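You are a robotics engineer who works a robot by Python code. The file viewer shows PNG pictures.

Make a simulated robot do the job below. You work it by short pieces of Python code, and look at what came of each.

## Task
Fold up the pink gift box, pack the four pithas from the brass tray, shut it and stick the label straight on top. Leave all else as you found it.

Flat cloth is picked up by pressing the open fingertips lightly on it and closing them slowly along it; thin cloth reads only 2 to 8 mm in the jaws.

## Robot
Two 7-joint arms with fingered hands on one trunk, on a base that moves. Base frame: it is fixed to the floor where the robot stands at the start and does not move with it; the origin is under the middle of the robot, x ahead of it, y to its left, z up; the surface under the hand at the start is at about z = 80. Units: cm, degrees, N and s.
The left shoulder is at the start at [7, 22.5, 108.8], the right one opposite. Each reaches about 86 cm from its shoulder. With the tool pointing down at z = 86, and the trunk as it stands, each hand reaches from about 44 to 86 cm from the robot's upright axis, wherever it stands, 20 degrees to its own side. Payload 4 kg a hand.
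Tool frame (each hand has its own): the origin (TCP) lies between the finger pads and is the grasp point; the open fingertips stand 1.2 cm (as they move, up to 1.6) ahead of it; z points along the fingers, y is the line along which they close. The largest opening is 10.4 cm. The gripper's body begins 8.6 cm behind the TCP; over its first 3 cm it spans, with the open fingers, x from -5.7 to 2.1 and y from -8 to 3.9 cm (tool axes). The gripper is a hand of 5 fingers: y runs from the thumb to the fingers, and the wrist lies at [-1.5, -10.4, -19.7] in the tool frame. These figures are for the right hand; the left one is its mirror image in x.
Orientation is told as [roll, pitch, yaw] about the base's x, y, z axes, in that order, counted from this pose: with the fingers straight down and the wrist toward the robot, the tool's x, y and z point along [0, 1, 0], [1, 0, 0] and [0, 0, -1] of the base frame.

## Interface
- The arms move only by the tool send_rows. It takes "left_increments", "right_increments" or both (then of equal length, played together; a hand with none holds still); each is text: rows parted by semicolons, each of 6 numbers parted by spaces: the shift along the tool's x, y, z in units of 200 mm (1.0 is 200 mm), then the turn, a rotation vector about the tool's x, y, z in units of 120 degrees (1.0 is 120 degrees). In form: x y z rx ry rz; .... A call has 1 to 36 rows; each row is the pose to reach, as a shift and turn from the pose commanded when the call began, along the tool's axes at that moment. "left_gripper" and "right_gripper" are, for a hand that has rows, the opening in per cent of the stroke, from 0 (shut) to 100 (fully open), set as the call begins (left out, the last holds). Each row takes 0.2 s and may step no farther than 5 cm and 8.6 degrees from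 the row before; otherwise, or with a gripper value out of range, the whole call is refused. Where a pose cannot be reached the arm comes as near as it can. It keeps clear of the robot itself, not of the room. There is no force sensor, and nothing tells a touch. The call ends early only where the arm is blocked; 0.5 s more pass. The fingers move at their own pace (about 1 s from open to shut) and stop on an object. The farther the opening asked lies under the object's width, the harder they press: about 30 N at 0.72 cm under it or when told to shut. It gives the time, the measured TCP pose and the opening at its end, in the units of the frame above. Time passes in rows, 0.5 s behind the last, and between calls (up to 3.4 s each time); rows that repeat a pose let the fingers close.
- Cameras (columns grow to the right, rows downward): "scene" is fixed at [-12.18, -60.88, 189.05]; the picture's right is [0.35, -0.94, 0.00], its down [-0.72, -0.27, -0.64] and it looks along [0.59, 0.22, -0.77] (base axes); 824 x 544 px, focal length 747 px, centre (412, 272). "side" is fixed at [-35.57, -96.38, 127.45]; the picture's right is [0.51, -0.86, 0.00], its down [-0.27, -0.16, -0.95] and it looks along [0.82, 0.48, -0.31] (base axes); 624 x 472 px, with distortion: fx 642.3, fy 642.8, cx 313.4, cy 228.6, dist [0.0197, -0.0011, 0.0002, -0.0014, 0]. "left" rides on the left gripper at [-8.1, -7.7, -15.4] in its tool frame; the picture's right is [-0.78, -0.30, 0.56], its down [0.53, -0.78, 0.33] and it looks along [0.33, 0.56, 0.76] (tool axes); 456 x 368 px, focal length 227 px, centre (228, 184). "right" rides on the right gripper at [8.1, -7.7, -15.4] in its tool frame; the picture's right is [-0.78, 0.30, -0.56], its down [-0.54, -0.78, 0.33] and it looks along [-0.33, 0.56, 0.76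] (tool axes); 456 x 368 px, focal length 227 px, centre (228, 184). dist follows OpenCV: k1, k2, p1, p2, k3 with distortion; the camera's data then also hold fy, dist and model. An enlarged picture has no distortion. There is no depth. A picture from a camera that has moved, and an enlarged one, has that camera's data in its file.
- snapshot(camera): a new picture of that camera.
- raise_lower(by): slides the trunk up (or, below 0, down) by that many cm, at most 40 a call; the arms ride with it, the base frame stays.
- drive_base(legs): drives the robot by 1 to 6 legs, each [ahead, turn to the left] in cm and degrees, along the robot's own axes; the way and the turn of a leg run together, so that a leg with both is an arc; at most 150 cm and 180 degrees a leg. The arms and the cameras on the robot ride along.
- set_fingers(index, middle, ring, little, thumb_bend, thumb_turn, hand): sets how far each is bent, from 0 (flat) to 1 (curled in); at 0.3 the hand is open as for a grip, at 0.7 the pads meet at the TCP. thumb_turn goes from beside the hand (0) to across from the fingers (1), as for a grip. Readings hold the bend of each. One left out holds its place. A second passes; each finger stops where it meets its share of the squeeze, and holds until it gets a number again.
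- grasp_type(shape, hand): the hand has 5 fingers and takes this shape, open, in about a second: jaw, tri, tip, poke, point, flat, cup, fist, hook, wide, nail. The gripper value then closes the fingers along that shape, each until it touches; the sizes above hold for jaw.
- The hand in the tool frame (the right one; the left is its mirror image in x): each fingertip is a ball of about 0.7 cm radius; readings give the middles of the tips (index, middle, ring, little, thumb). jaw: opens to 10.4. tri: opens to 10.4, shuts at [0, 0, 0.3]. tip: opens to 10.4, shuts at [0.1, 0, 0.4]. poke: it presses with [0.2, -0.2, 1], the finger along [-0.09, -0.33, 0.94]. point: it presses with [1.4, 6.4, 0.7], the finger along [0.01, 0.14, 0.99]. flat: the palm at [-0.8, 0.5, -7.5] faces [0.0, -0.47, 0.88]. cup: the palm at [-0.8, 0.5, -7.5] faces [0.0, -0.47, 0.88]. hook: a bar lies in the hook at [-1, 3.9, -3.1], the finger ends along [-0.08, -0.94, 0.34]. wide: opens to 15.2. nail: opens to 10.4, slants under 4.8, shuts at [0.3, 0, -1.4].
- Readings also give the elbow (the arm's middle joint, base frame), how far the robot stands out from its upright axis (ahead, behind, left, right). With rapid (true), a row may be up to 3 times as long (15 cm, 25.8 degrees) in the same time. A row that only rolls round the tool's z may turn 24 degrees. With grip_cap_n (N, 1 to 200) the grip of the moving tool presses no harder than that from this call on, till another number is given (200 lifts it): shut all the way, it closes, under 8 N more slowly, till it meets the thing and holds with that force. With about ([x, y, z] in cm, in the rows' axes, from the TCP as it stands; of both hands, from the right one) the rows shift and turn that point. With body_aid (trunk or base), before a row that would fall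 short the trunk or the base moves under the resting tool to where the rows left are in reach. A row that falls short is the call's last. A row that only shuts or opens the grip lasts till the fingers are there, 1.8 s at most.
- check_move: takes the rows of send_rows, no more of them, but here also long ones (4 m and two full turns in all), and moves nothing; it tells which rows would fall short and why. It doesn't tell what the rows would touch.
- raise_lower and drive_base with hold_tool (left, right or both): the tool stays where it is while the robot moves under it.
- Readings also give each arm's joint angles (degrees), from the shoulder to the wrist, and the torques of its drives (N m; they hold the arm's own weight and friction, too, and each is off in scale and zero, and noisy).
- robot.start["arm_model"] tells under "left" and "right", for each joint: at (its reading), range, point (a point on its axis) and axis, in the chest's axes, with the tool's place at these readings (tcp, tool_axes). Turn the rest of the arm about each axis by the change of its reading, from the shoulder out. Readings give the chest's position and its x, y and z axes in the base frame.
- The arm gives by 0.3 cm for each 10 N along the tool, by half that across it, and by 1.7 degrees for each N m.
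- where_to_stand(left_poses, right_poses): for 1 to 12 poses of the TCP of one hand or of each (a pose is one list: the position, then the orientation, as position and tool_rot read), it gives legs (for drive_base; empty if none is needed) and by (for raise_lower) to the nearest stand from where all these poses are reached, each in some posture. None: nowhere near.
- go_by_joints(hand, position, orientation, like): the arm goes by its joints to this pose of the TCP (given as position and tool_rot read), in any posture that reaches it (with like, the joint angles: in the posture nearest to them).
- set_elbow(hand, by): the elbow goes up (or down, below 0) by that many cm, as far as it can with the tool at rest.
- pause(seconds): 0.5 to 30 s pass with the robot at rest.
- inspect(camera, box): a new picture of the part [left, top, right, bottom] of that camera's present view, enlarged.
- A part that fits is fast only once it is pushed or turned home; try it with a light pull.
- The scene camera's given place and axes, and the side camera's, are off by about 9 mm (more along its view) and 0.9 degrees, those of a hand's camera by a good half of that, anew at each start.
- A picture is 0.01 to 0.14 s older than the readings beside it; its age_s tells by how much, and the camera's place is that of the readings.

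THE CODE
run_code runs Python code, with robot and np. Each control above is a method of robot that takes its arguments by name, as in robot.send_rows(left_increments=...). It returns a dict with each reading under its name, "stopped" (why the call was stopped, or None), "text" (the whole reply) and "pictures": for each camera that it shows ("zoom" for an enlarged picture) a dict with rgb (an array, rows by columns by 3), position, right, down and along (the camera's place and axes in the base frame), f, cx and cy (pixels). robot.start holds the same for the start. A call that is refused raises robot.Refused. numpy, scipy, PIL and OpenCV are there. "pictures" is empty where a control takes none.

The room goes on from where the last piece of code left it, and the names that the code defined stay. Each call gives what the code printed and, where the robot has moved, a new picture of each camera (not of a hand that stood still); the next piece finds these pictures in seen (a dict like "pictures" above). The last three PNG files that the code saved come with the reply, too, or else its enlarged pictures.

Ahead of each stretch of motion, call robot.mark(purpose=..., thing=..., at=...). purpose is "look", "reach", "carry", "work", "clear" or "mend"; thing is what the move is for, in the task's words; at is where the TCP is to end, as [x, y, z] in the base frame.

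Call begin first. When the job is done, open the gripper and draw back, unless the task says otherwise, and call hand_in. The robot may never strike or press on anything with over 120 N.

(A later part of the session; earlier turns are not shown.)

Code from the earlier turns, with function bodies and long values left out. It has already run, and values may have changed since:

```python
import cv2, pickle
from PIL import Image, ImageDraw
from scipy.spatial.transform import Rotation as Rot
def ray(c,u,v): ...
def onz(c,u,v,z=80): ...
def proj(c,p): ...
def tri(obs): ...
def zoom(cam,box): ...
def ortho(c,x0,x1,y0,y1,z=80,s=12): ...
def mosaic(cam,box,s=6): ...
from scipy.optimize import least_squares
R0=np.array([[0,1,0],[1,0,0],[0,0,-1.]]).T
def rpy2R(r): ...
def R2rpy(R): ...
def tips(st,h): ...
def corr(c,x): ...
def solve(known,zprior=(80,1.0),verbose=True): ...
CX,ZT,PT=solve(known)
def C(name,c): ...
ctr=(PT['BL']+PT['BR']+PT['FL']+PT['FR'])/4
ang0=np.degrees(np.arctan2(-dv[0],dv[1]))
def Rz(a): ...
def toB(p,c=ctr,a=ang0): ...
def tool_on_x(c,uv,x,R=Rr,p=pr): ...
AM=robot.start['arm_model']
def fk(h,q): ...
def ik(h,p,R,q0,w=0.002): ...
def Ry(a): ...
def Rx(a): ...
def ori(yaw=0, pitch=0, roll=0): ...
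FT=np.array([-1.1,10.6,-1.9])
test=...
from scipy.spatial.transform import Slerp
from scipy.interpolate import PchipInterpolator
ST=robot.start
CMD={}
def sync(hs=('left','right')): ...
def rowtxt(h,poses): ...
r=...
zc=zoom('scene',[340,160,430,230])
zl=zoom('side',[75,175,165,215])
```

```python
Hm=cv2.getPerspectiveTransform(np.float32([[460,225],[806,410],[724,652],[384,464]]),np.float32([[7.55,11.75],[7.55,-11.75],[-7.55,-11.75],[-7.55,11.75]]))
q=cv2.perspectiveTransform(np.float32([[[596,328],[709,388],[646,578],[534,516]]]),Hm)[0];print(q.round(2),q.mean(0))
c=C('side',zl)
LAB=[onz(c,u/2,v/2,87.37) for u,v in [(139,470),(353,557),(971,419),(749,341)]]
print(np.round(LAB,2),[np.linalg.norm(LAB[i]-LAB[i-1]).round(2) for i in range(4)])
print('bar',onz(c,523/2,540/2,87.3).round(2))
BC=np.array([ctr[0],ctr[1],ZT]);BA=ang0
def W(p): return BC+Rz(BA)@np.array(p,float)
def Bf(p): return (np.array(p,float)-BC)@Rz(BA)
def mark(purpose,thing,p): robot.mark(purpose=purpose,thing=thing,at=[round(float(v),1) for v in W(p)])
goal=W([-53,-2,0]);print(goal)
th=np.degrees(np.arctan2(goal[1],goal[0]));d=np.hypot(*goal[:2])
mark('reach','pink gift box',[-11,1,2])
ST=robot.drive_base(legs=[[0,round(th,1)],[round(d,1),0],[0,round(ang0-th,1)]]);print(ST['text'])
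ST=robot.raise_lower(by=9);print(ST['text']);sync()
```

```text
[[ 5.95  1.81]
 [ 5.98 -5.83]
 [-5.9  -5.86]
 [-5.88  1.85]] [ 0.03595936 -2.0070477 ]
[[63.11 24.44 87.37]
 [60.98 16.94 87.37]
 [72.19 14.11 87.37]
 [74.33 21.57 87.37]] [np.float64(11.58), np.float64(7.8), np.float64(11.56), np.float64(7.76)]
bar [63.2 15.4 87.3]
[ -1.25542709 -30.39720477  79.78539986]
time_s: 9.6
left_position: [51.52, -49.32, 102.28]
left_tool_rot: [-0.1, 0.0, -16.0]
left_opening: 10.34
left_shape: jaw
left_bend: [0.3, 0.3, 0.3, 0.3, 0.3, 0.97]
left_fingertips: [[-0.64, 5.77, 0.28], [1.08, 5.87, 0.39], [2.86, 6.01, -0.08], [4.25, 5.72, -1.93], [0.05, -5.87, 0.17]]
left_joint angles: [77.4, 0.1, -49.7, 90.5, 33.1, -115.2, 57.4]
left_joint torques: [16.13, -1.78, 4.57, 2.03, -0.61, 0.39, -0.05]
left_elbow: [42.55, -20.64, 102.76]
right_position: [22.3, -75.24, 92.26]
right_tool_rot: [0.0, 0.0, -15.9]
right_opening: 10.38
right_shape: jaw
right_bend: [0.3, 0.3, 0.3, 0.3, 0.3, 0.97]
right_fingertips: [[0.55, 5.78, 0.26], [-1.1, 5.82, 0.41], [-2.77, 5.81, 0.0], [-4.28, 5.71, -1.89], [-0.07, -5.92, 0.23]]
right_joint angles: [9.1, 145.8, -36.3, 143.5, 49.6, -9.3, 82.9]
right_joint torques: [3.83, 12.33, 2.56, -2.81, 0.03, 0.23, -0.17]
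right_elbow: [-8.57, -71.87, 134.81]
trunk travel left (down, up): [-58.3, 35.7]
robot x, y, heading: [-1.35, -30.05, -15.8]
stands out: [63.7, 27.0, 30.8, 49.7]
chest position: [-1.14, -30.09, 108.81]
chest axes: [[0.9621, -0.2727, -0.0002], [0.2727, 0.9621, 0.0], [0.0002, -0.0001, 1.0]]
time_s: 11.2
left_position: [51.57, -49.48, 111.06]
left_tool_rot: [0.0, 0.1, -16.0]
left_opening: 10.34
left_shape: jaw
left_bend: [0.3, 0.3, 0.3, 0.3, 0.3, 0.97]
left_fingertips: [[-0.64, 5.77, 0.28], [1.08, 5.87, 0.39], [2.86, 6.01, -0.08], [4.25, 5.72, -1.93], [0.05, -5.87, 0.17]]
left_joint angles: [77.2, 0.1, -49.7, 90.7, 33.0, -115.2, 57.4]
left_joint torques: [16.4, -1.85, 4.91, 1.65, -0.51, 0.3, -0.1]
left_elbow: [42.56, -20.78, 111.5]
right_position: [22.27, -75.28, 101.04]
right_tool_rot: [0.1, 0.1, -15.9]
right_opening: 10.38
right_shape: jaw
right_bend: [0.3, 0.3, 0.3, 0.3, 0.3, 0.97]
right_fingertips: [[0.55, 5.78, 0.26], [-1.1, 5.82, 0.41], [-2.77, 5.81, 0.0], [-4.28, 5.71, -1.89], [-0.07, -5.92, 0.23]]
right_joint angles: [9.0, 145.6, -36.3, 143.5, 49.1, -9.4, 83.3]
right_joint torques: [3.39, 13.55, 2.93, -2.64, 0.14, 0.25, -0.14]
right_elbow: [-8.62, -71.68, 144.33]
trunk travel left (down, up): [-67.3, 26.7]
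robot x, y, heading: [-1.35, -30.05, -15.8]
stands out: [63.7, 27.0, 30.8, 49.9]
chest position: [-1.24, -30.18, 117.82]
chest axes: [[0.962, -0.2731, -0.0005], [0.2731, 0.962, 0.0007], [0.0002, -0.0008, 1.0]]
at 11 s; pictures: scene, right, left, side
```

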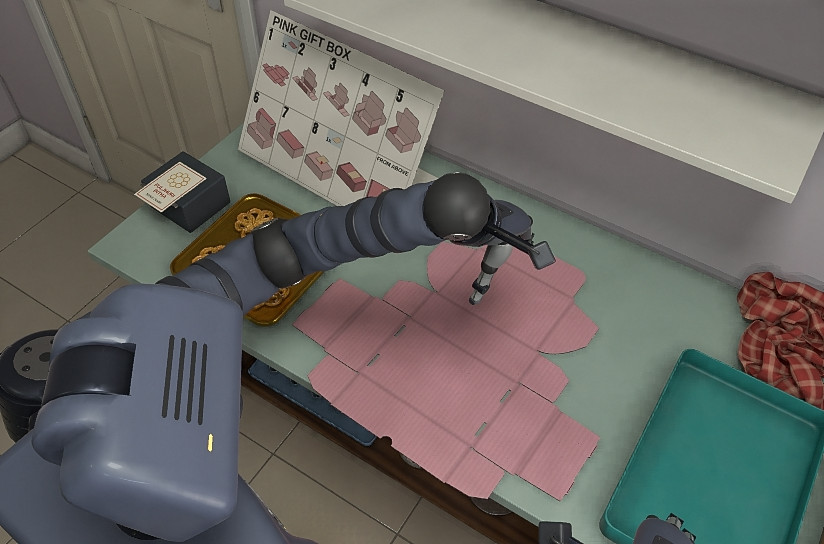

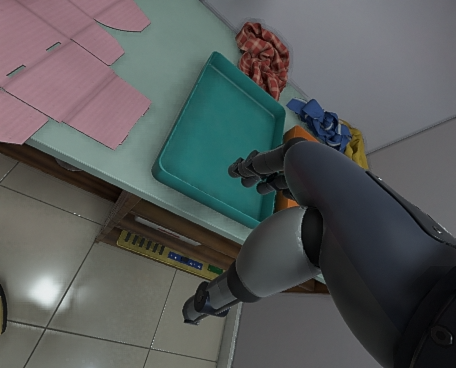

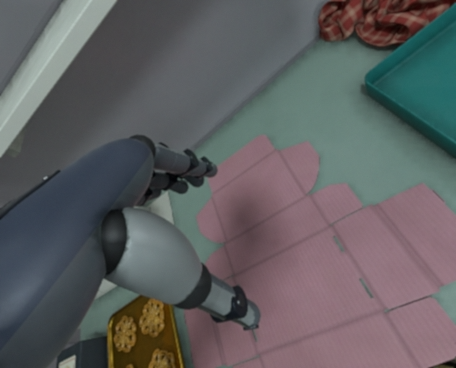

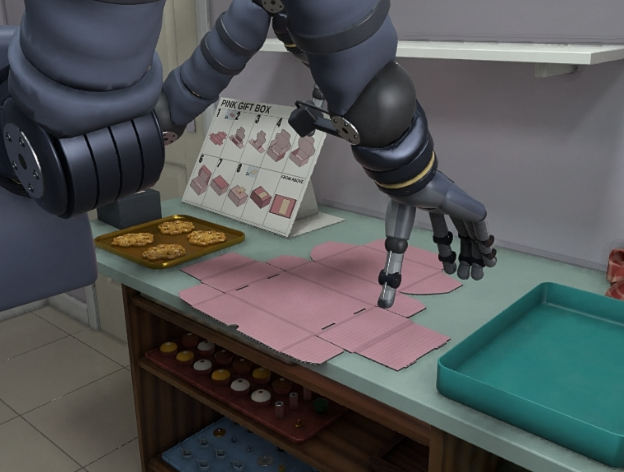

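```python
def T4(R=np.eye(3),t=(0,0,0)):
    T=np.eye(4);T[:3,:3]=R;T[:3,3]=t;return T
def hinge(p,ax,deg):
    R=Rot.from_rotvec(np.array(ax,float)*np.radians(deg)).as_matrix();p=np.array([p[0],p[1],0.15]);return T4(R,p-R@p)
PAN={'base':(None,None,None,[(-7.33,-11.5),(7.33,-11.5),(7.33,11.5),(-7.33,11.5)]),
'F':('base',(-7.33,0),(0,1,0),[(-7.33,-11.3),(-7.33,11.3),(-14.57,11.3),(-14.57,1.15),(-13.8,.8),(-13.5,0),(-13.8,-.8),(-14.57,-1.15),(-14.57,-11.3)]),
'K':('base',(7.33,0),(0,-1,0),[(7.33,-11.3),(7.33,11.3),(14.7,11.3),(14.7,-11.3)]),
'lid':('K',(14.7,0),(0,-1,0),[(14.7,-10.5),(14.7,10.5),(28.45,10.5),(28.45,-10.5)]),
'tuck':('lid',(28.45,0),(0,-1,0),[(28.45,-9.97),(28.45,9.97),(33.2,9.97),(34.7,9.35),(35.3,7.9),(35.3,-7.9),(34.7,-9.35),(33.2,-9.97)])}
for s,n in ((1,'L'),(-1,'R')):
    m=lambda L:[(a,s*b) for a,b in L]
    PAN['eF'+n]=('F',(0,s*11.2),(s,0,0),m([(-7.5,11.2),(-7.5,17.35),(-7.9,17.97),(-12.78,17.97),(-14.0,15.75),(-14.3,11.2)]))
    PAN['eK'+n]=('K',(0,s*11.2),(s,0,0),m([(7.5,11.2),(7.5,17.35),(7.9,17.97),(12.72,17.97),(14.05,15.6),(14.3,11.2)]))
    PAN['o'+n]=('base',(0,s*11.5),(s,0,0),m([(-7.2,11.5),(7.2,11.5),(7.2,19.17),(-7.2,19.17)]))
    PAN['r'+n]=('o'+n,(0,s*19.17),(s,0,0),m([(-6.9,19.17),(6.9,19.17),(6.85,19.78),(-6.85,19.78)]))
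    PAN['i'+n]=('r'+n,(0,s*19.78),(s,0,0),m([(-6.85,19.78),(6.85,19.78),(6.5,27.03),(5.1,27.03),(4.95,27.3),(2.5,27.3),(2.35,27.03),(-2.35,27.03),(-2.5,27.3),(-4.95,27.3),(-5.1,27.03),(-6.5,27.03)]))
    PAN['w'+n]=('lid',(0,s*10.5),(s,0,0),m([(14.8,10.5),(15.3,12.2),(16.5,14.07),(18.4,15.8),(20.7,17.03),(25.43,17.0),(27.8,10.5)]))
ANG={k:0. for k in PAN if k!='base'}
POSE=np.zeros(6)  # box pose in B: a,b,h, rx,ry,rz
def frames(ang=None,pose=None):
    A=dict(ANG);A.update(ang or {});pose=POSE if pose is None else pose
    F={'base':T4(Rot.from_euler('xyz',pose[3:],degrees=True).as_matrix(),pose[:3])}
    for k,(par,p,ax,_) in PAN.items():
        if par: F[k]=F[par]@hinge(p,ax,A[k])
    return F
def ppt(k,a,b,h=0.15,ang=None,pose=None): return (frames(ang,pose)[k]@[a,b,h,1])[:3]
def overlay(c,ang=None,pose=None,s=1,col=(0,255,255),h=0.15,pts=(),im=None):
    if im is None: im=cv2.resize(c['rgb'],None,fx=s,fy=s,interpolation=cv2.INTER_CUBIC)
    F=frames(ang,pose)
    for k,v in PAN.items():
        P=[W((F[k]@[a,b,h,1])[:3]) for a,b in v[3]]
        for i in range(len(P)):
            if min((P[i]-c['position'])@c['along'],(P[i-1]-c['position'])@c['along'])<2: continue
            u=(proj(c,P[i])*s-.5)*16;w=(proj(c,P[i-1])*s-.5)*16
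            if max(abs(u).max(),abs(w).max())<1e6: cv2.line(im,tuple(int(x) for x in u),tuple(int(x) for x in w),col,1,cv2.LINE_AA,4)
    for p in pts:
        u=proj(c,p)*s;cv2.circle(im,(int(u[0]),int(u[1])),max(2,int(0.7*s*c['f']/((p-c['position'])@c['along']))),(255,255,0),1,cv2.LINE_AA)
    return im
def look(cam,p=None,r=20,B=True):
    c0=C(cam,robot.snapshot(camera=cam)['pictures'][cam])
    if p is None: return c0
    p=W(p) if B else np.array(p);u=proj(c0,p);H_,W_=c0['rgb'].shape[:2]
    k=r*c0['f']/((p-c0['position'])@c0['along']);kw,kh=min(k*W_/H_,W_/2),min(k,H_/2)
    u=np.clip(u,[kw,kh],[W_-kw,H_-kh])
    return C(cam,zoom(cam,[u[0]-kw,u[1]-kh,u[0]+kw,u[1]+kh]))
def save(im,n): Image.fromarray(im).save(n+'.png')
def alltips(): return list(tips(ST,'left'))+list(tips(ST,'right'))
def show(st=None):
    st=st or ST
    print('t',st['time_s'],'stopped',st['stopped'])
    for h in('left','right'):
        R=Rz(BA).T@rpy2R(st[h+'_tool_rot'])
        print(h,'B',Bf(st[h+'_position']).round(2),'rpy',R2rpy(R).round(1),'err',(Bf(st[h+'_position'])-Bf(CMD[h][0])).round(2),np.degrees(Rot.from_matrix(Rz(BA).T@rpy2R(st[h+'_tool_rot'])@CMD[h][1].T@Rz(BA)).as_rotvec()).round(1),'open',st[h+'_opening'],st[h+'_shape'],st[h+'_bend'])
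        print('   tips',Bf(tips(st,h)).round(2).tolist())
        print('   q',st[h+'_joint angles'],'tau',st[h+'_joint torques'])
mark('reach','pink gift box',[3,-17,0])
ST=robot.grasp_type(shape='flat',hand='right');show();print(ST['right_fingertips'])
c1=look('left');save(overlay(c1,s=2,h=.3,pts=alltips()),'a')
c2=look('side',Bf(ST['right_position'])+[3,0,5],14);save(overlay(c2,s=2,h=.3,pts=alltips()),'b')
c3=look('right');save(overlay(c3,s=2,h=.3,pts=alltips()),'c')
```

```text
t 12.1 stopped None
left B [ 2.9  -6.57 31.53] rpy [-0.1  0.  -0.8] err [-0.08  0.02  0.26] [-0.1 -0.1  0. ] open 10.34 jaw [0.3, 0.3, 0.3, 0.3, 0.3, 0.97]
   tips [[8.66, -7.29, 31.26], [8.79, -5.57, 31.14], [8.95, -3.8, 31.61], [8.68, -2.4, 33.46], [-2.97, -6.43, 31.36]]
   q [77.3, 0.1, -49.6, 90.6, 33.1, -115.3, 57.4] tau [16.14, -1.78, 4.71, 1.96, -0.6, 0.4, -0.05]
right B [-18.64 -39.1   21.37] rpy [ 0.1  0.  -0.7] err [-0.1   0.06  0.12] [-0.  -0.1 -0. ] open 0.02 flat [0.03, 0.04, 0.06, 0.06, 0.73, 0.22]
   tips [[-9.43, -38.14, 23.23], [-8.56, -40.37, 22.86], [-9.58, -42.33, 23.0], [-11.69, -44.51, 24.39], [-13.45, -34.47, 25.9]]
   q [9.0, 145.8, -36.3, 143.5, 49.2, -9.3, 83.3] tau [3.8, 12.96, 2.54, -2.92, 0.06, 0.15, -0.09]
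[[1.08, 9.2, -1.85], [-1.14, 10.1, -1.49], [-3.11, 9.1, -1.63], [-5.31, 7.02, -3.02], [4.71, 5.13, -4.52]]
at 12 s; pictures: scene, right, side, a.png, b.png, c.png
```

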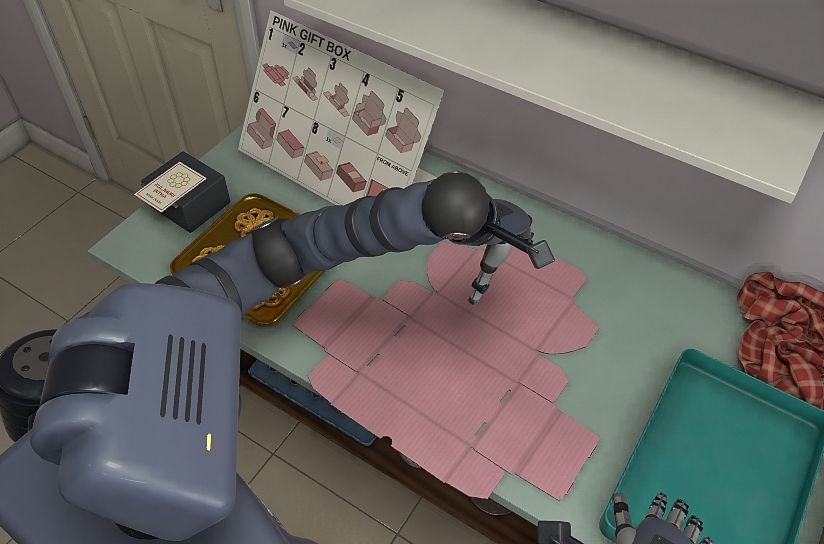

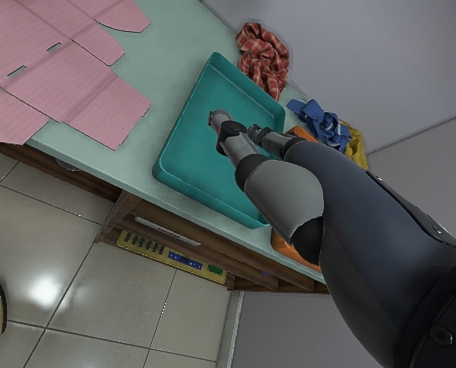

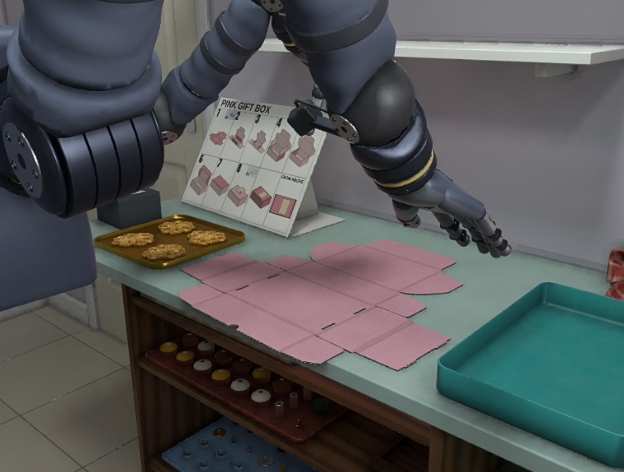

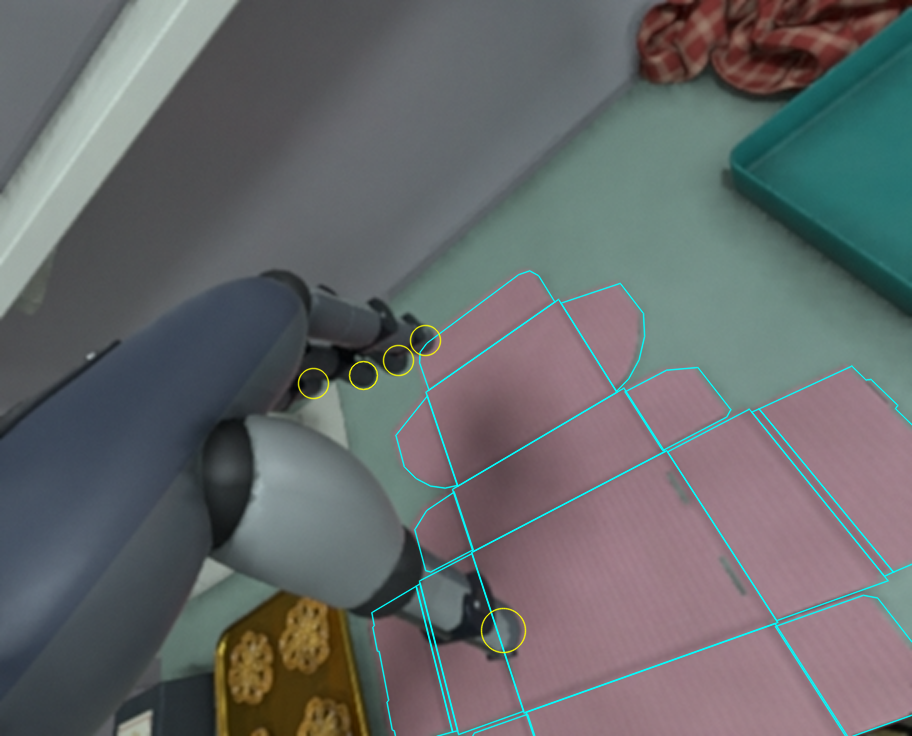

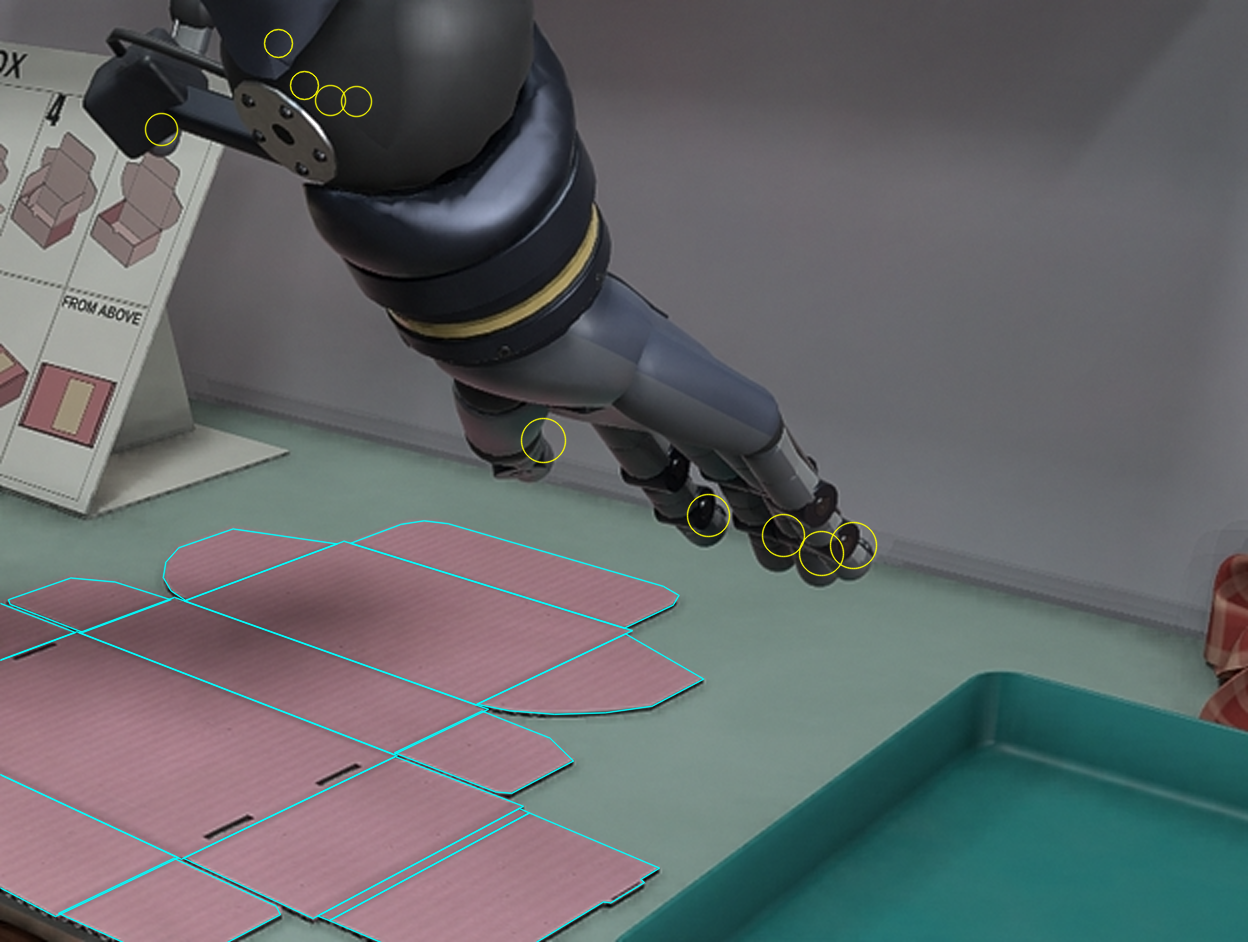

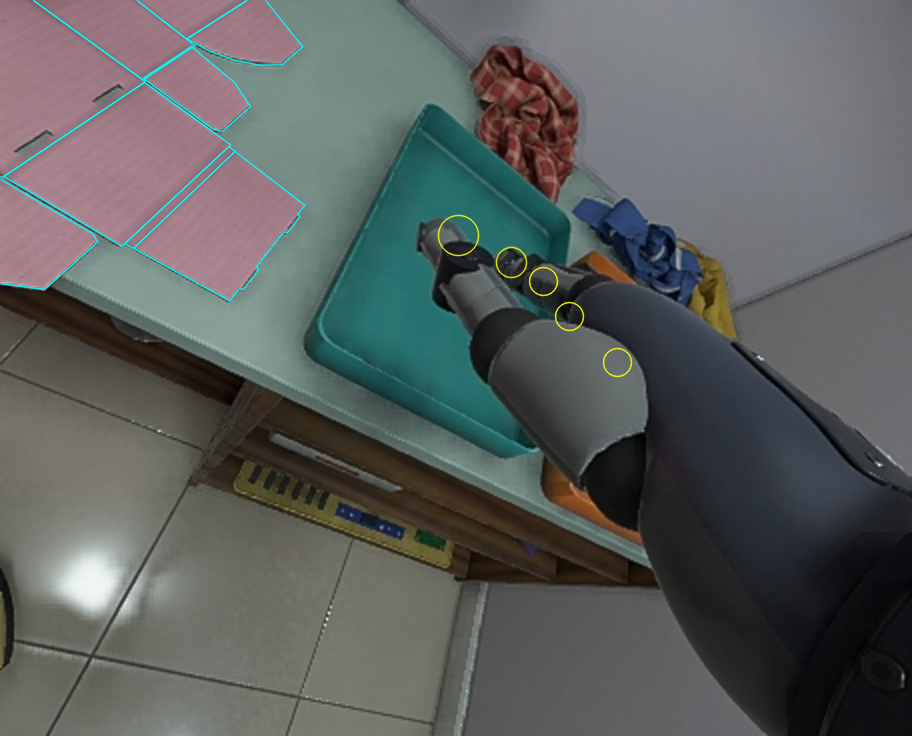

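```python
r=robot.snapshot(camera='right');print(r['text']);print(r.keys())
c2=look('side',Bf(ST['right_position'])+[3,0,5],10);save(overlay(c2,s=2,h=.3,pts=alltips()),'b')
c3=C('right',zoom('right',[180,80,400,280]));save(overlay(c3,s=2,h=.3,pts=alltips()),'c')
```

```text
taken
dict_keys(['stopped', 'text', 'taken', 'pictures'])
at 12 s; pictures: b.png, c.png
```

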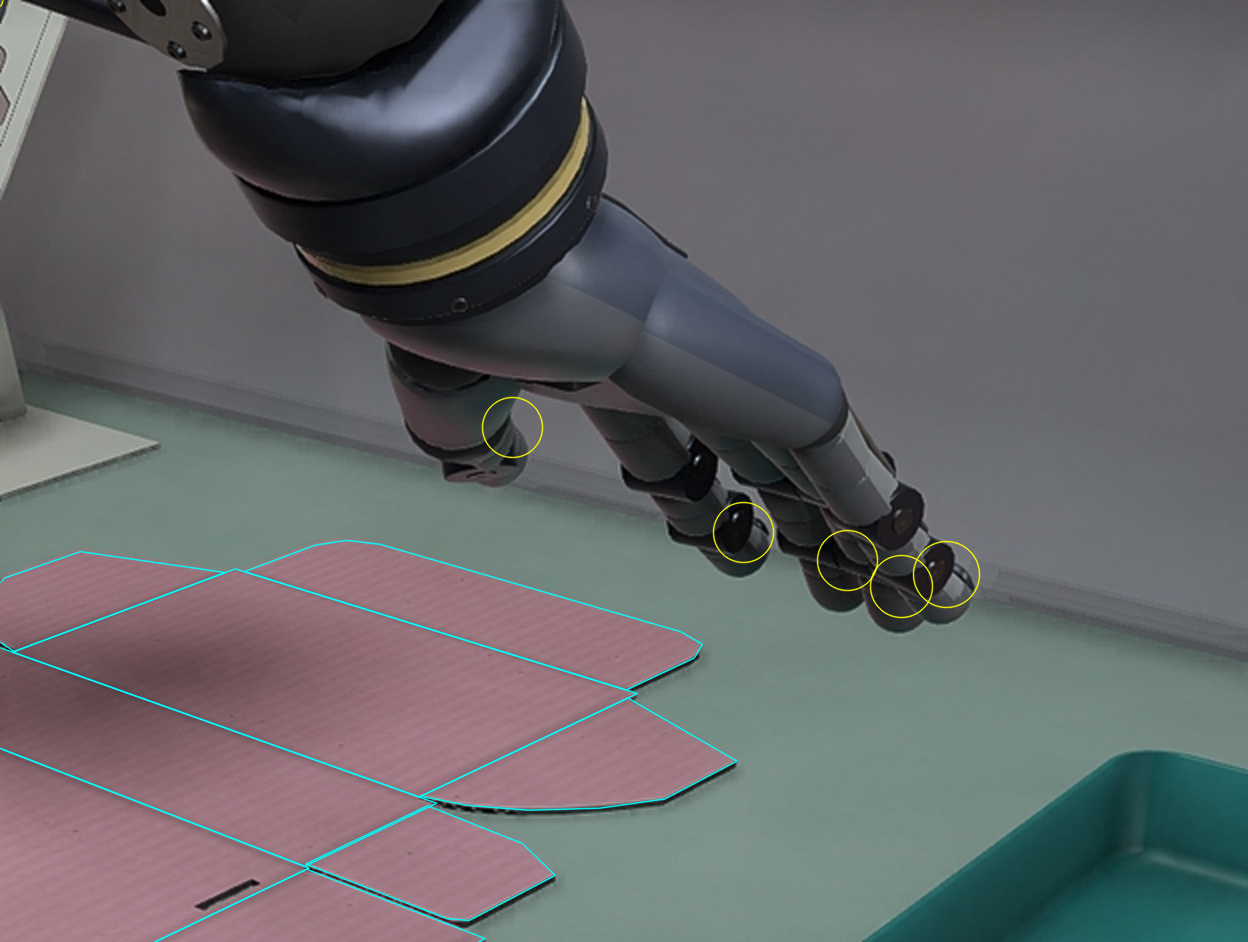

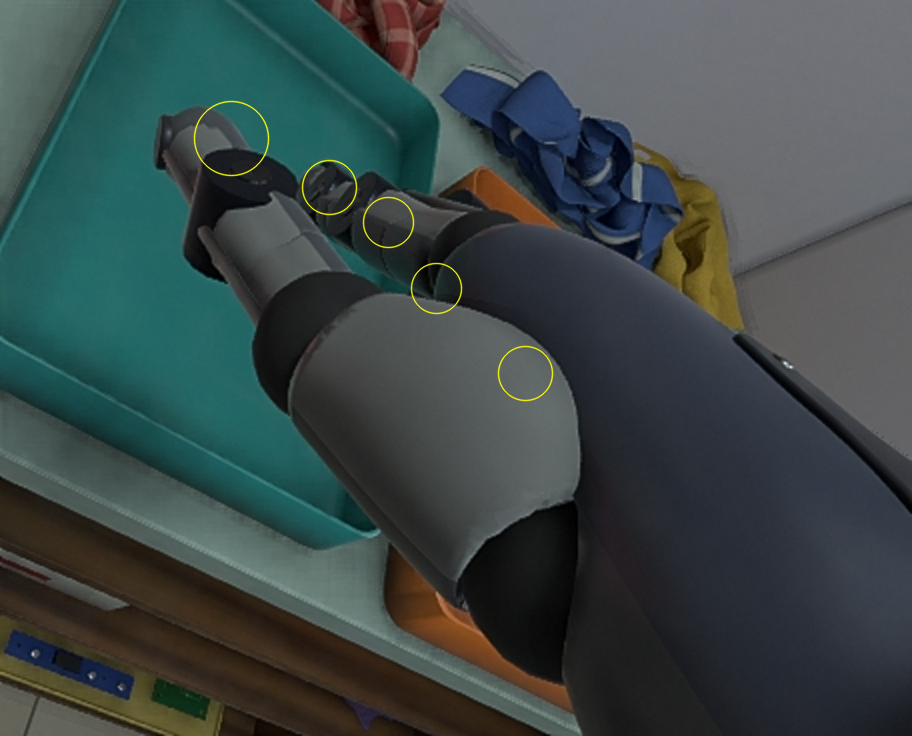

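```python
FLAT=np.array([[1.15,9.6,-2.2],[-1.15,10.55,-1.9],[-3.15,9.6,-2.05],[-5.4,7.4,-3.4],[4.2,5.9,-5.2]])
JO=np.array([[0.6,5.85,0.3],[-1.1,5.87,0.4],[-2.8,5.95,0],[-4.3,5.7,-1.9],[0,-5.9,0.2]]);JS=np.array([[0.6,0.7,0.4],[-1.1,0.7,0.4],[-2.7,0.8,0],[-4.2,1,-1.2],[0,-0.8,0.3]])
def JAW(op):
    t=op/10.4;J=JS+(JO-JS)*t;J[:,2]+=4*t*(1-t)*0.35;return J
KN=np.array([[1.0,2.8,-7.6],[-1.1,3.3,-7.8],[-2.9,3.0,-7.8],[-4.6,2.4,-7.7]])
FN=['index','middle','ring','little']
def mir(h,v): return np.array(v,float)*([-1,1,1] if h=='left' else [1,1,1])
def spheres(h,p,R,T):
    S=[]
    def cap(n,a,b,r0,r1,k):
        for t in np.linspace(0,1,k): S.append((n,np.array(a)+(np.array(b)-np.array(a))*t,r0+(r1-r0)*t))
    for i in range(4):
        cap(FN[i],KN[i],KN[i]+.9*(T[i]-KN[i]),.9,.75,11);S.append((FN[i]+'_tip',T[i],.7))
        cap('palm',[KN[i][0]*.8-.3,-4.5,-13.2],KN[i],1.6,1.1,7)
    tb=np.array([0.2,-3.2,-10.]);m=tb+.47*(T[4]-tb)
    cap('thumbbase',tb,m,1.5,1.2,5);cap('thumb',m,tb+.92*(T[4]-tb),.85,.75,7);S.append(('thumb_tip',T[4],.7))
    cap('wrist',[-1.5,-6.2,-16.3],[-1.5,-10.4,-19.7],4.2,4.5,3);S.append(('cam',np.array([8.6,-8.4,-16.4]),2.7));cap('cam',[7,-8.8,-17],[2,-9.5,-18.5],1.2,1.2,3)
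    return [s[0] for s in S],np.array([mir(h,s[1]) for s in S])@R.T+p,np.array([s[2] for s in S])
def polydist(Q,poly):
    P=np.array(poly,float);A=P;Bp=np.roll(P,-1,0);d=Bp-A
    t=np.clip(((Q[:,None]-A)*d).sum(-1)/(d*d).sum(-1),0,1)
    dist=np.linalg.norm(Q[:,None]-A-t[...,None]*d,axis=-1).min(1)
    x,y=Q[:,0,None],Q[:,1,None]
    with np.errstate(all='ignore'): cr_=((A[:,1]>y)!=(Bp[:,1]>y))&(x<d[:,0]*(y-A[:,1])/d[:,1]+A[:,0])
    return np.where(cr_.sum(1)%2==1,0,dist)
def paneldist(k,Fk,Pn,rad):
    Q=(Pn-Fk[:3,3])@Fk[:3,:3]
    return np.hypot(polydist(Q[:,:2],PAN[k][3]),np.maximum(abs(Q[:,2]-.15)-.15,0))-rad
def clear(h,p,R,T,ang=None,pose=None,thr=0.6,other=None):
    N,Pn,rad=spheres(h,np.array(p,float),R,T);F=frames(ang,pose);out={}
    for k in PAN:
        d=paneldist(k,F[k],Pn,rad);i=d.argmin()
        if d[i]<thr: out[k]=(N[i],round(float(d[i]),2))
    e=np.maximum(-12.55-0.0805*Pn[:,1]-Pn[:,0],0);d=np.hypot(e,np.maximum(Pn[:,2],0))-rad;i=d.argmin()
    if d[i]<thr: out['table']=(N[i],round(float(d[i]),2))
    if other is not None:
        N2,P2,r2=other;d=np.linalg.norm(Pn[:,None]-P2,axis=-1)-rad[:,None]-r2;i,j=np.unravel_index(d.argmin(),d.shape)
        if d[i,j]<2: out['hand']=(N[i],N2[j],round(float(d[i,j]),2))
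    return out
def cur(h): return Bf(CMD[h][0]),Rz(BA).T@CMD[h][1]
def at(h,pt,R,off): return (np.array(pt,float)-R@mir(h,off),R)
def spline(ws,v=3.5,w=7.):
    # ws: [(p,R[,v])...] in B; returns pose(u) and length in rows
    P=np.array([x[0] for x in ws],float);Rs=Rot.from_matrix(np.array([x[1] for x in ws]))
    dt=[max(np.linalg.norm(P[i+1]-P[i])/(ws[i+1][2] if len(ws[i+1])>2 else v),np.degrees((Rs[i].inv()*Rs[i+1]).magnitude())/w,0.05) for i in range(len(ws)-1)]
    t=np.concatenate([[0],np.cumsum(dt)]);f=PchipInterpolator(t,P);sl=Slerp(t,Rs)
    return (lambda u:(f(u*t[-1]),sl(min(u*t[-1],t[-1])).as_matrix())),t[-1]
def plan(left=None,right=None,v=3.3,w=6.8,n=None,span=None):
    S={h:spline([cur(h)]+list(ws),v,w) for h,ws in (('left',left),('right',right)) if ws}
    span=span or {}
    N=n or max(2,int(np.ceil(max(s[1]/(span.get(h,(0,1))[1]-span.get(h,(0,1))[0]) for h,s in S.items())))+1)
    while True:
        wts=np.ones(N)
        if N>3: wts[0]=wts[-1]=.55
        U=np.cumsum(wts)/wts.sum();out={};ok=True
        for h,s in S.items():
            a,b=span.get(h,(0,1));out[h]=[s[0](float(np.clip((u-a)/(b-a),0,1))) for u in U];q=[cur(h)]+out[h]
            for i in range(N):
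                if np.linalg.norm(q[i+1][0]-q[i][0])>4.85 or np.degrees(Rot.from_matrix(q[i][1].T@q[i+1][1]).magnitude())>8.3: ok=False
        if ok: return out
        N+=1
def toW(L): return [(W(p),Rz(BA)@R) for p,R in L]
def chk(pl):
    k={}
    for h,L in pl.items():
        if len(L)>36: L=[L[int(round(i))] for i in np.linspace(0,len(L)-1,36)]
        k[h+'_increments']=rowtxt(h,toW(L))
    print(len(next(iter(pl.values()))),'rows:',robot.check_move(**k)['text'][:700].split('fingertips')[0])
LOG=[]
def run(pl,quiet=False,**kw):
    global ST
    N=len(next(iter(pl.values())));nc=int(np.ceil(N/36));cut=np.linspace(0,N,nc+1).astype(int)
    for a,b in zip(cut[:-1],cut[1:]):
        k={h+'_increments':rowtxt(h,toW(L[a:b])) for h,L in pl.items()}
        ST=robot.send_rows(**k,**kw);LOG.append({x:y for x,y in ST.items() if x!='pictures'})
        for h,L in pl.items(): CMD[h]=toW([L[b-1]])[0]
        if ST['stopped'] or not ST['text'].startswith('time_s'): print('!!',ST['text'][:600].split('time_s')[0])
        if ST['stopped']:
            show();sync(list(pl));return False
    if not quiet: show()
    return True
CMD['left']=(CMD['left'][0]+[0,0,.13],CMD['left'][1]);CMD['right']=(CMD['right'][0]+[0,0,.05],CMD['right'][1])
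TH6=JAW(6.2)[4]
def frontpose(phi,pit,s,b=2.,gap=0):
    dl=np.radians(90-pit-phi);n=0.15+((0.75+(7.24-s)*np.sin(dl))/np.cos(dl) if dl>0 else .72)+gap
    f=np.radians(phi);p=np.array([-7.33-s*np.cos(f)-n*np.sin(f),b,.15+s*np.sin(f)-n*np.cos(f)])
    return at('left',p,ori(0,pit),TH6)
RP=at('right',[1,-6,0.62],ori(108),FLAT[1])
pl=plan(left=[at('left',[-16.5,1,9],ori(0,42),TH6),at('left',[-16.6,2,0],ori(0,55),TH6)+(2.5,),frontpose(0,55,6.65,gap=.45)+(1.2,)],
        right=[at('right',[0,-11,8],ori(98),FLAT[1]),at('right',[1,-6.2,2],ori(108),FLAT[1])+(2,),RP+(.6,)])
chk(pl)
for i,(l,r_) in enumerate(zip(pl['left'],pl['right'])):
    print(i,l[0].round(1),r_[0].round(1),clear('left',*l,JAW(6.2),other=spheres('right',*r_,FLAT)),clear('right',*r_,FLAT))
FW=[(0,55,6.65),(10,52,6.5),(25,44,6),(45,31,5.4),(65,17,4.9),(90,0,4.7),(105,-8,4.7),(117,-12,4.7)]
for a in FW:
    l=frontpose(*a);print(a,l[0].round(1),clear('left',*l,JAW(6.2),{'F':a[0]},other=spheres('right',*RP,FLAT)),clear('right',*RP,FLAT,{'F':a[0]}))
```

```text
23 rows: left hand would fall short: row 13, 14, 15, 16, 17, 18, 19, 20, 21, 22, 23 (row 13: the arm would meet the robot's body; short by 1.0 cm and 2.0 degrees; another posture of the arm reaches the last pose; with body_aid the robot looks for a place from which the rows are in reach)
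left 
0 [ 1.8 -6.1 30.6] [-17.6 -38.5  20.9] {} {}
1 [-0.3 -5.3 29.1] [-16.  -37.4  20.2] {} {}
2 [-2.3 -4.5 27.6] [-14.4 -36.2  19.4] {} {}
3 [-4.1 -3.7 26.1] [-12.9 -35.1  18.5] {} {}
4 [-5.8 -3.  24.5] [-11.5 -33.9  17.6] {} {}
5 [-7.4 -2.3 23. ] [-10.1 -32.8  16.7] {} {}
6 [-8.9 -1.7 21.5] [ -8.8 -31.6  15.7] {} {}
7 [-10.2  -1.1  19.9] [ -7.5 -30.5  14.7] {} {}
8 [-11.3  -0.6  18.4] [ -6.3 -29.3  13.7] {} {}
9 [-12.3  -0.1  16.8] [ -5.2 -28.2  12.6] {} {}
10 [-13.    0.3  15.3] [ -4.1 -27.   11.5] {} {}
11 [-13.6   0.7  13.7] [ -3.  -25.9  10.4] {} {}
12 [-14.    1.   12.2] [ -2.1 -24.7   9.3] {} {}
13 [-14.3   1.2  10.5] [ -1.1 -23.6   8.1] {} {}
14 [-14.5   1.5   8.6] [ -0.3 -22.4   7. ] {} {}
15 [-14.7   1.7   6.7] [  0.6 -21.3   5.8] {} {}
16 [-14.8   1.9   5.1] [  1.4 -19.9   4.3] {} {}
17 [-14.9   2.    3.8] [  2.3 -18.4   2.7] {} {}
18 [-14.8   2.    3.1] [  2.9 -17.2   1.3] {} {}
19 [-14.4   2.    2.5] [  3.2 -16.6   0.2] {} {}
20 [-13.7   2.    2. ] [  3.2 -16.5  -0.5] {} {'base': ('middle_tip', 0.36)}
21 [-12.8   2.    1.7] [  3.2 -16.4  -1.1] {} {'base': ('middle_tip', -0.18), 'table': ('middle_tip', 0.12)}
22 [-12.3   2.    1.7] [  3.2 -16.4  -1.3] {'F': ('thumb', 0.26), 'table': ('thumb_tip', 0.57)} {'base': ('middle_tip', -0.38), 'table': ('middle_tip', -0.08)}
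(0, 55, 6.65) [-12.3   2.    2.1] {'F': ('thumb', -0.01), 'table': ('thumb_tip', 0.57)} {'base': ('middle_tip', -0.38), 'table': ('middle_tip', -0.08)}
(10, 52, 6.5) [-12.1   2.    3.3] {'F': ('thumb', -0.0), 'table': ('thumb_tip', 0.56)} {'base': ('middle_tip', -0.38), 'table': ('middle_tip', -0.08)}
(25, 44, 6) [-11.    2.    4.5] {'F': ('thumb', -0.12)} {'base': ('middle_tip', -0.38), 'table': ('middle_tip', -0.08)}
(45, 31, 5.4) [-9.1  2.   5.5] {'F': ('thumb', -0.09)} {'base': ('middle_tip', -0.38), 'table': ('middle_tip', -0.08)}
(65, 17, 4.9) [-7.   2.   5.7] {'F': ('thumb', -0.18)} {'base': ('middle_tip', -0.38), 'table': ('middle_tip', -0.08)}
(90, 0, 4.7) [-4.4  2.   5.4] {'F': ('thumb', -0.21)} {'base': ('middle_tip', -0.38), 'table': ('middle_tip', -0.08)}
(105, -8, 4.7) [-3.1  2.   5. ] {'F': ('thumb_tip', 0.02)} {'base': ('middle_tip', -0.38), 'table': ('middle_tip', -0.08)}
(117, -12, 4.7) [-2.1  2.   4.5] {'F': ('thumb_tip', 0.02)} {'base': ('middle_tip', -0.38), 'table': ('middle_tip', -0.08)}
at 12 s; pictures: scene, side
```

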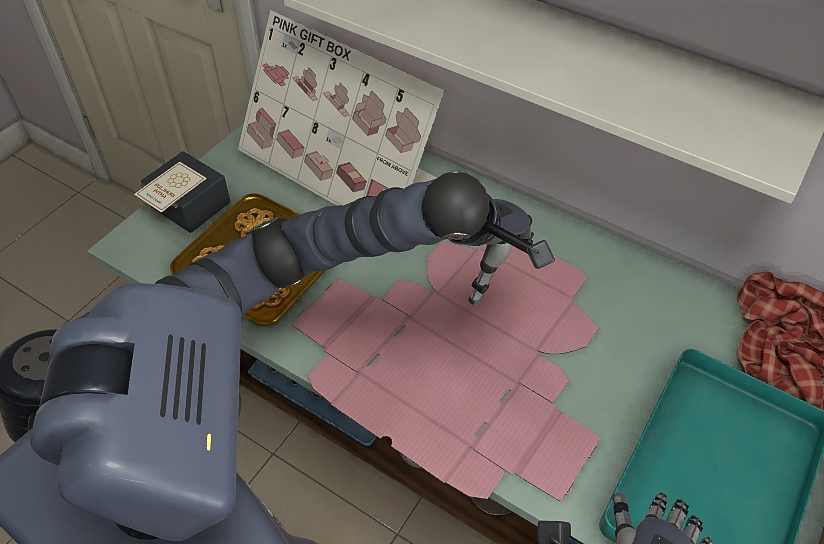

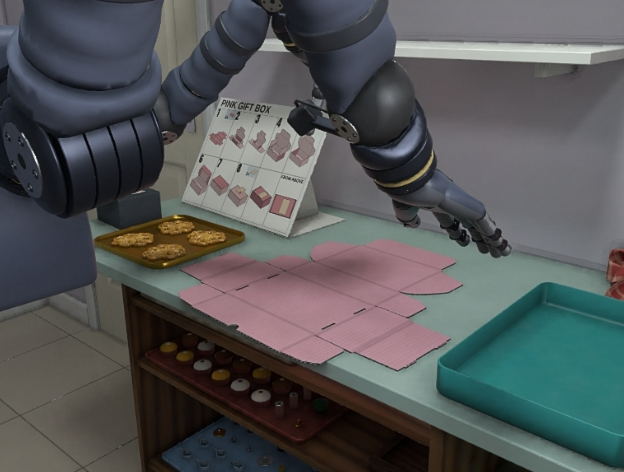

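```python
def frontpose(phi,pit,s,yaw=0,b=2.,gap=0):
    R=ori(yaw,pit);f=np.radians(phi)
    P=lambda n:np.array([-7.33-s*np.cos(f)-n*np.sin(f),b,.15+s*np.sin(f)-n*np.cos(f)])
    F=frames({'F':phi})['F']
    for n in np.arange(3,.5,-.02):
        N,Pn,rad=spheres('left',*at('left',P(n),R,TH6),JAW(6.2));m=np.array([x.startswith('thumb') for x in N])
        if paneldist('F',F,Pn[m],rad[m]).min()<0: break
    return at('left',P(n+gap),R,TH6)
for yaw,pit in [(-25,50),(-35,55),(-15,45)]:
    l=frontpose(0,pit,6.65,yaw,gap=.4);print(yaw,pit,l[0].round(1),(l[0]+l[1]@mir('left',TH6)).round(2),clear('left',*l,JAW(6.2),thr=1))
    pl=plan(left=[at('left',[-14.5,2.5,8],ori(yaw*.8,pit-12),TH6),at('left',[-15.6,2.3,0.5],ori(yaw,pit),TH6)+(2.5,),l+(1.2,)],
        right=[at('right',[0,-11,8],ori(98),FLAT[1]),at('right',[1,-6.2,2],ori(108),FLAT[1])+(2,),RP+(.6,)])
    chk(pl)
    print([clear('left',*l,JAW(6.2),other=spheres('right',*r_,FLAT)) for l,r_ in zip(pl['left'],pl['right'])][-7:])
```

```text
-25 50 [-12.1   1.1   1.2] [-13.98   2.    -2.09] {'F': ('thumb', 0.32), 'table': ('thumb_tip', 0.57)}
23 rows: every row is in reach
left 
[{}, {'F': ('thumb_tip', 0.53)}, {'F': ('thumb_tip', 0.29)}, {'F': ('thumb_tip', 0.42)}, {'F': ('thumb', 0.54)}, {'F': ('thumb', 0.43)}, {'F': ('thumb', 0.32), 'table': ('thumb_tip', 0.57)}]
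-35 55 [-12.6   1.    1.5] [-13.98   2.    -2.01] {'F': ('thumb', 0.33), 'table': ('thumb_tip', 0.57)}
23 rows: every row is in reach
left 
[{}, {'F': ('thumb_tip', 0.57)}, {'F': ('thumb_tip', 0.3)}, {'F': ('thumb_tip', 0.38)}, {'F': ('thumb', 0.52)}, {'F': ('thumb', 0.44)}, {'F': ('thumb', 0.33), 'table': ('thumb_tip', 0.57)}]
-15 45 [-11.8   1.4   0.9] [-13.98   2.    -2.23] {'F': ('thumb', 0.28), 'table': ('thumb_tip', 0.57)}
23 rows: every row is in reach
left 
[{}, {'F': ('thumb_tip', 0.45)}, {'F': ('thumb_tip', 0.29)}, {'F': ('thumb_tip', 0.51)}, {'F': ('thumb', 0.57)}, {'F': ('thumb', 0.43)}, {'F': ('thumb', 0.28), 'table': ('thumb_tip', 0.57)}]
at 12 s; pictures: scene, side
```

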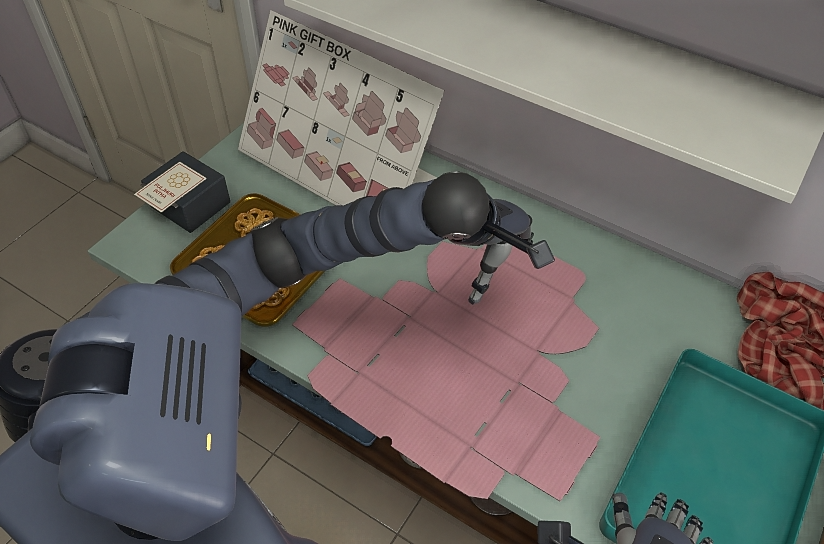

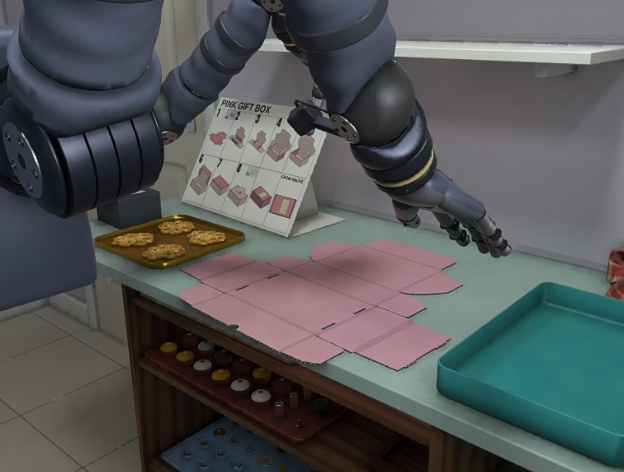

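```python
l=frontpose(0,52,6.65,-30,gap=.4)
pl=plan(left=[at('left',[-14.8,2.5,8],ori(-24,40),TH6),at('left',[-16.1,2.4,0.3],ori(-30,52),TH6)+(2.5,),l+(1.2,)],
        right=[at('right',[0,-11,8],ori(98),FLAT[1]),at('right',[1,-6.2,2],ori(108),FLAT[1])+(2,),RP+(.6,)])
chk(pl)
mark('reach','pink gift box (front wall)',l[0])
run(pl,left_gripper=60)
print(ST['right_fingertips'],ST['left_fingertips'])
save(overlay(look('left',[-12,2,0],10),s=2,h=.3,pts=alltips()),'a')
save(overlay(look('side',[-5,-2,3],14),s=2,h=.3,pts=alltips()),'b')
```

```text
23 rows: every row is in reach
left 
t 18.3 stopped None
left B [-12.47   1.12   1.35] rpy [  0.1 -52.1 -29.7] err [-0.14  0.07  0.04] [ 0.  -0.1  0.4] open 6.24 jaw [0.46, 0.46, 0.46, 0.46, 0.46, 0.99]
   tips [[-10.53, -0.74, 4.08], [-9.62, 0.73, 4.05], [-9.09, 2.24, 4.49], [-9.09, 3.93, 5.34], [-14.32, 2.15, -1.99]]
   q [35.8, 43.7, -103.2, 117.2, -71.4, -62.9, 111.7] tau [6.68, 1.51, 3.12, 5.03, -1.02, -0.62, -0.09]
right B [  3.02 -16.32  -1.19] rpy [  0.   -0.3 107.8] err [-0.15  0.07  0.09] [ 0.3  0.1 -0.2] open 0.02 flat [0.0, 0.0, 0.0, 0.02, 0.71, 0.0]
   tips [[-1.04, -7.55, 1.24], [0.8, -5.73, 1.06], [3.15, -6.05, 1.29], [5.97, -7.8, 2.08], [-2.49, -12.27, 3.56]]
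   q [50.3, 22.6, -45.6, 60.0, 83.5, -88.6, -86.3] tau [14.73, 3.03, 3.57, 2.07, 0.61, 0.06, -0.17]
[[1.19, 9.6, -2.38], [-1.12, 10.77, -2.19], [-3.26, 9.75, -2.42], [-5.41, 7.23, -3.23], [4.01, 5.56, -4.72]] [[-0.65, 3.75, 0.38], [1.07, 3.76, 0.45], [2.65, 3.93, -0.05], [4.12, 4.09, -1.23], [-0.02, -3.94, 0.38]]
at 18 s; pictures: scene, right, left, side, a.png, b.png
```

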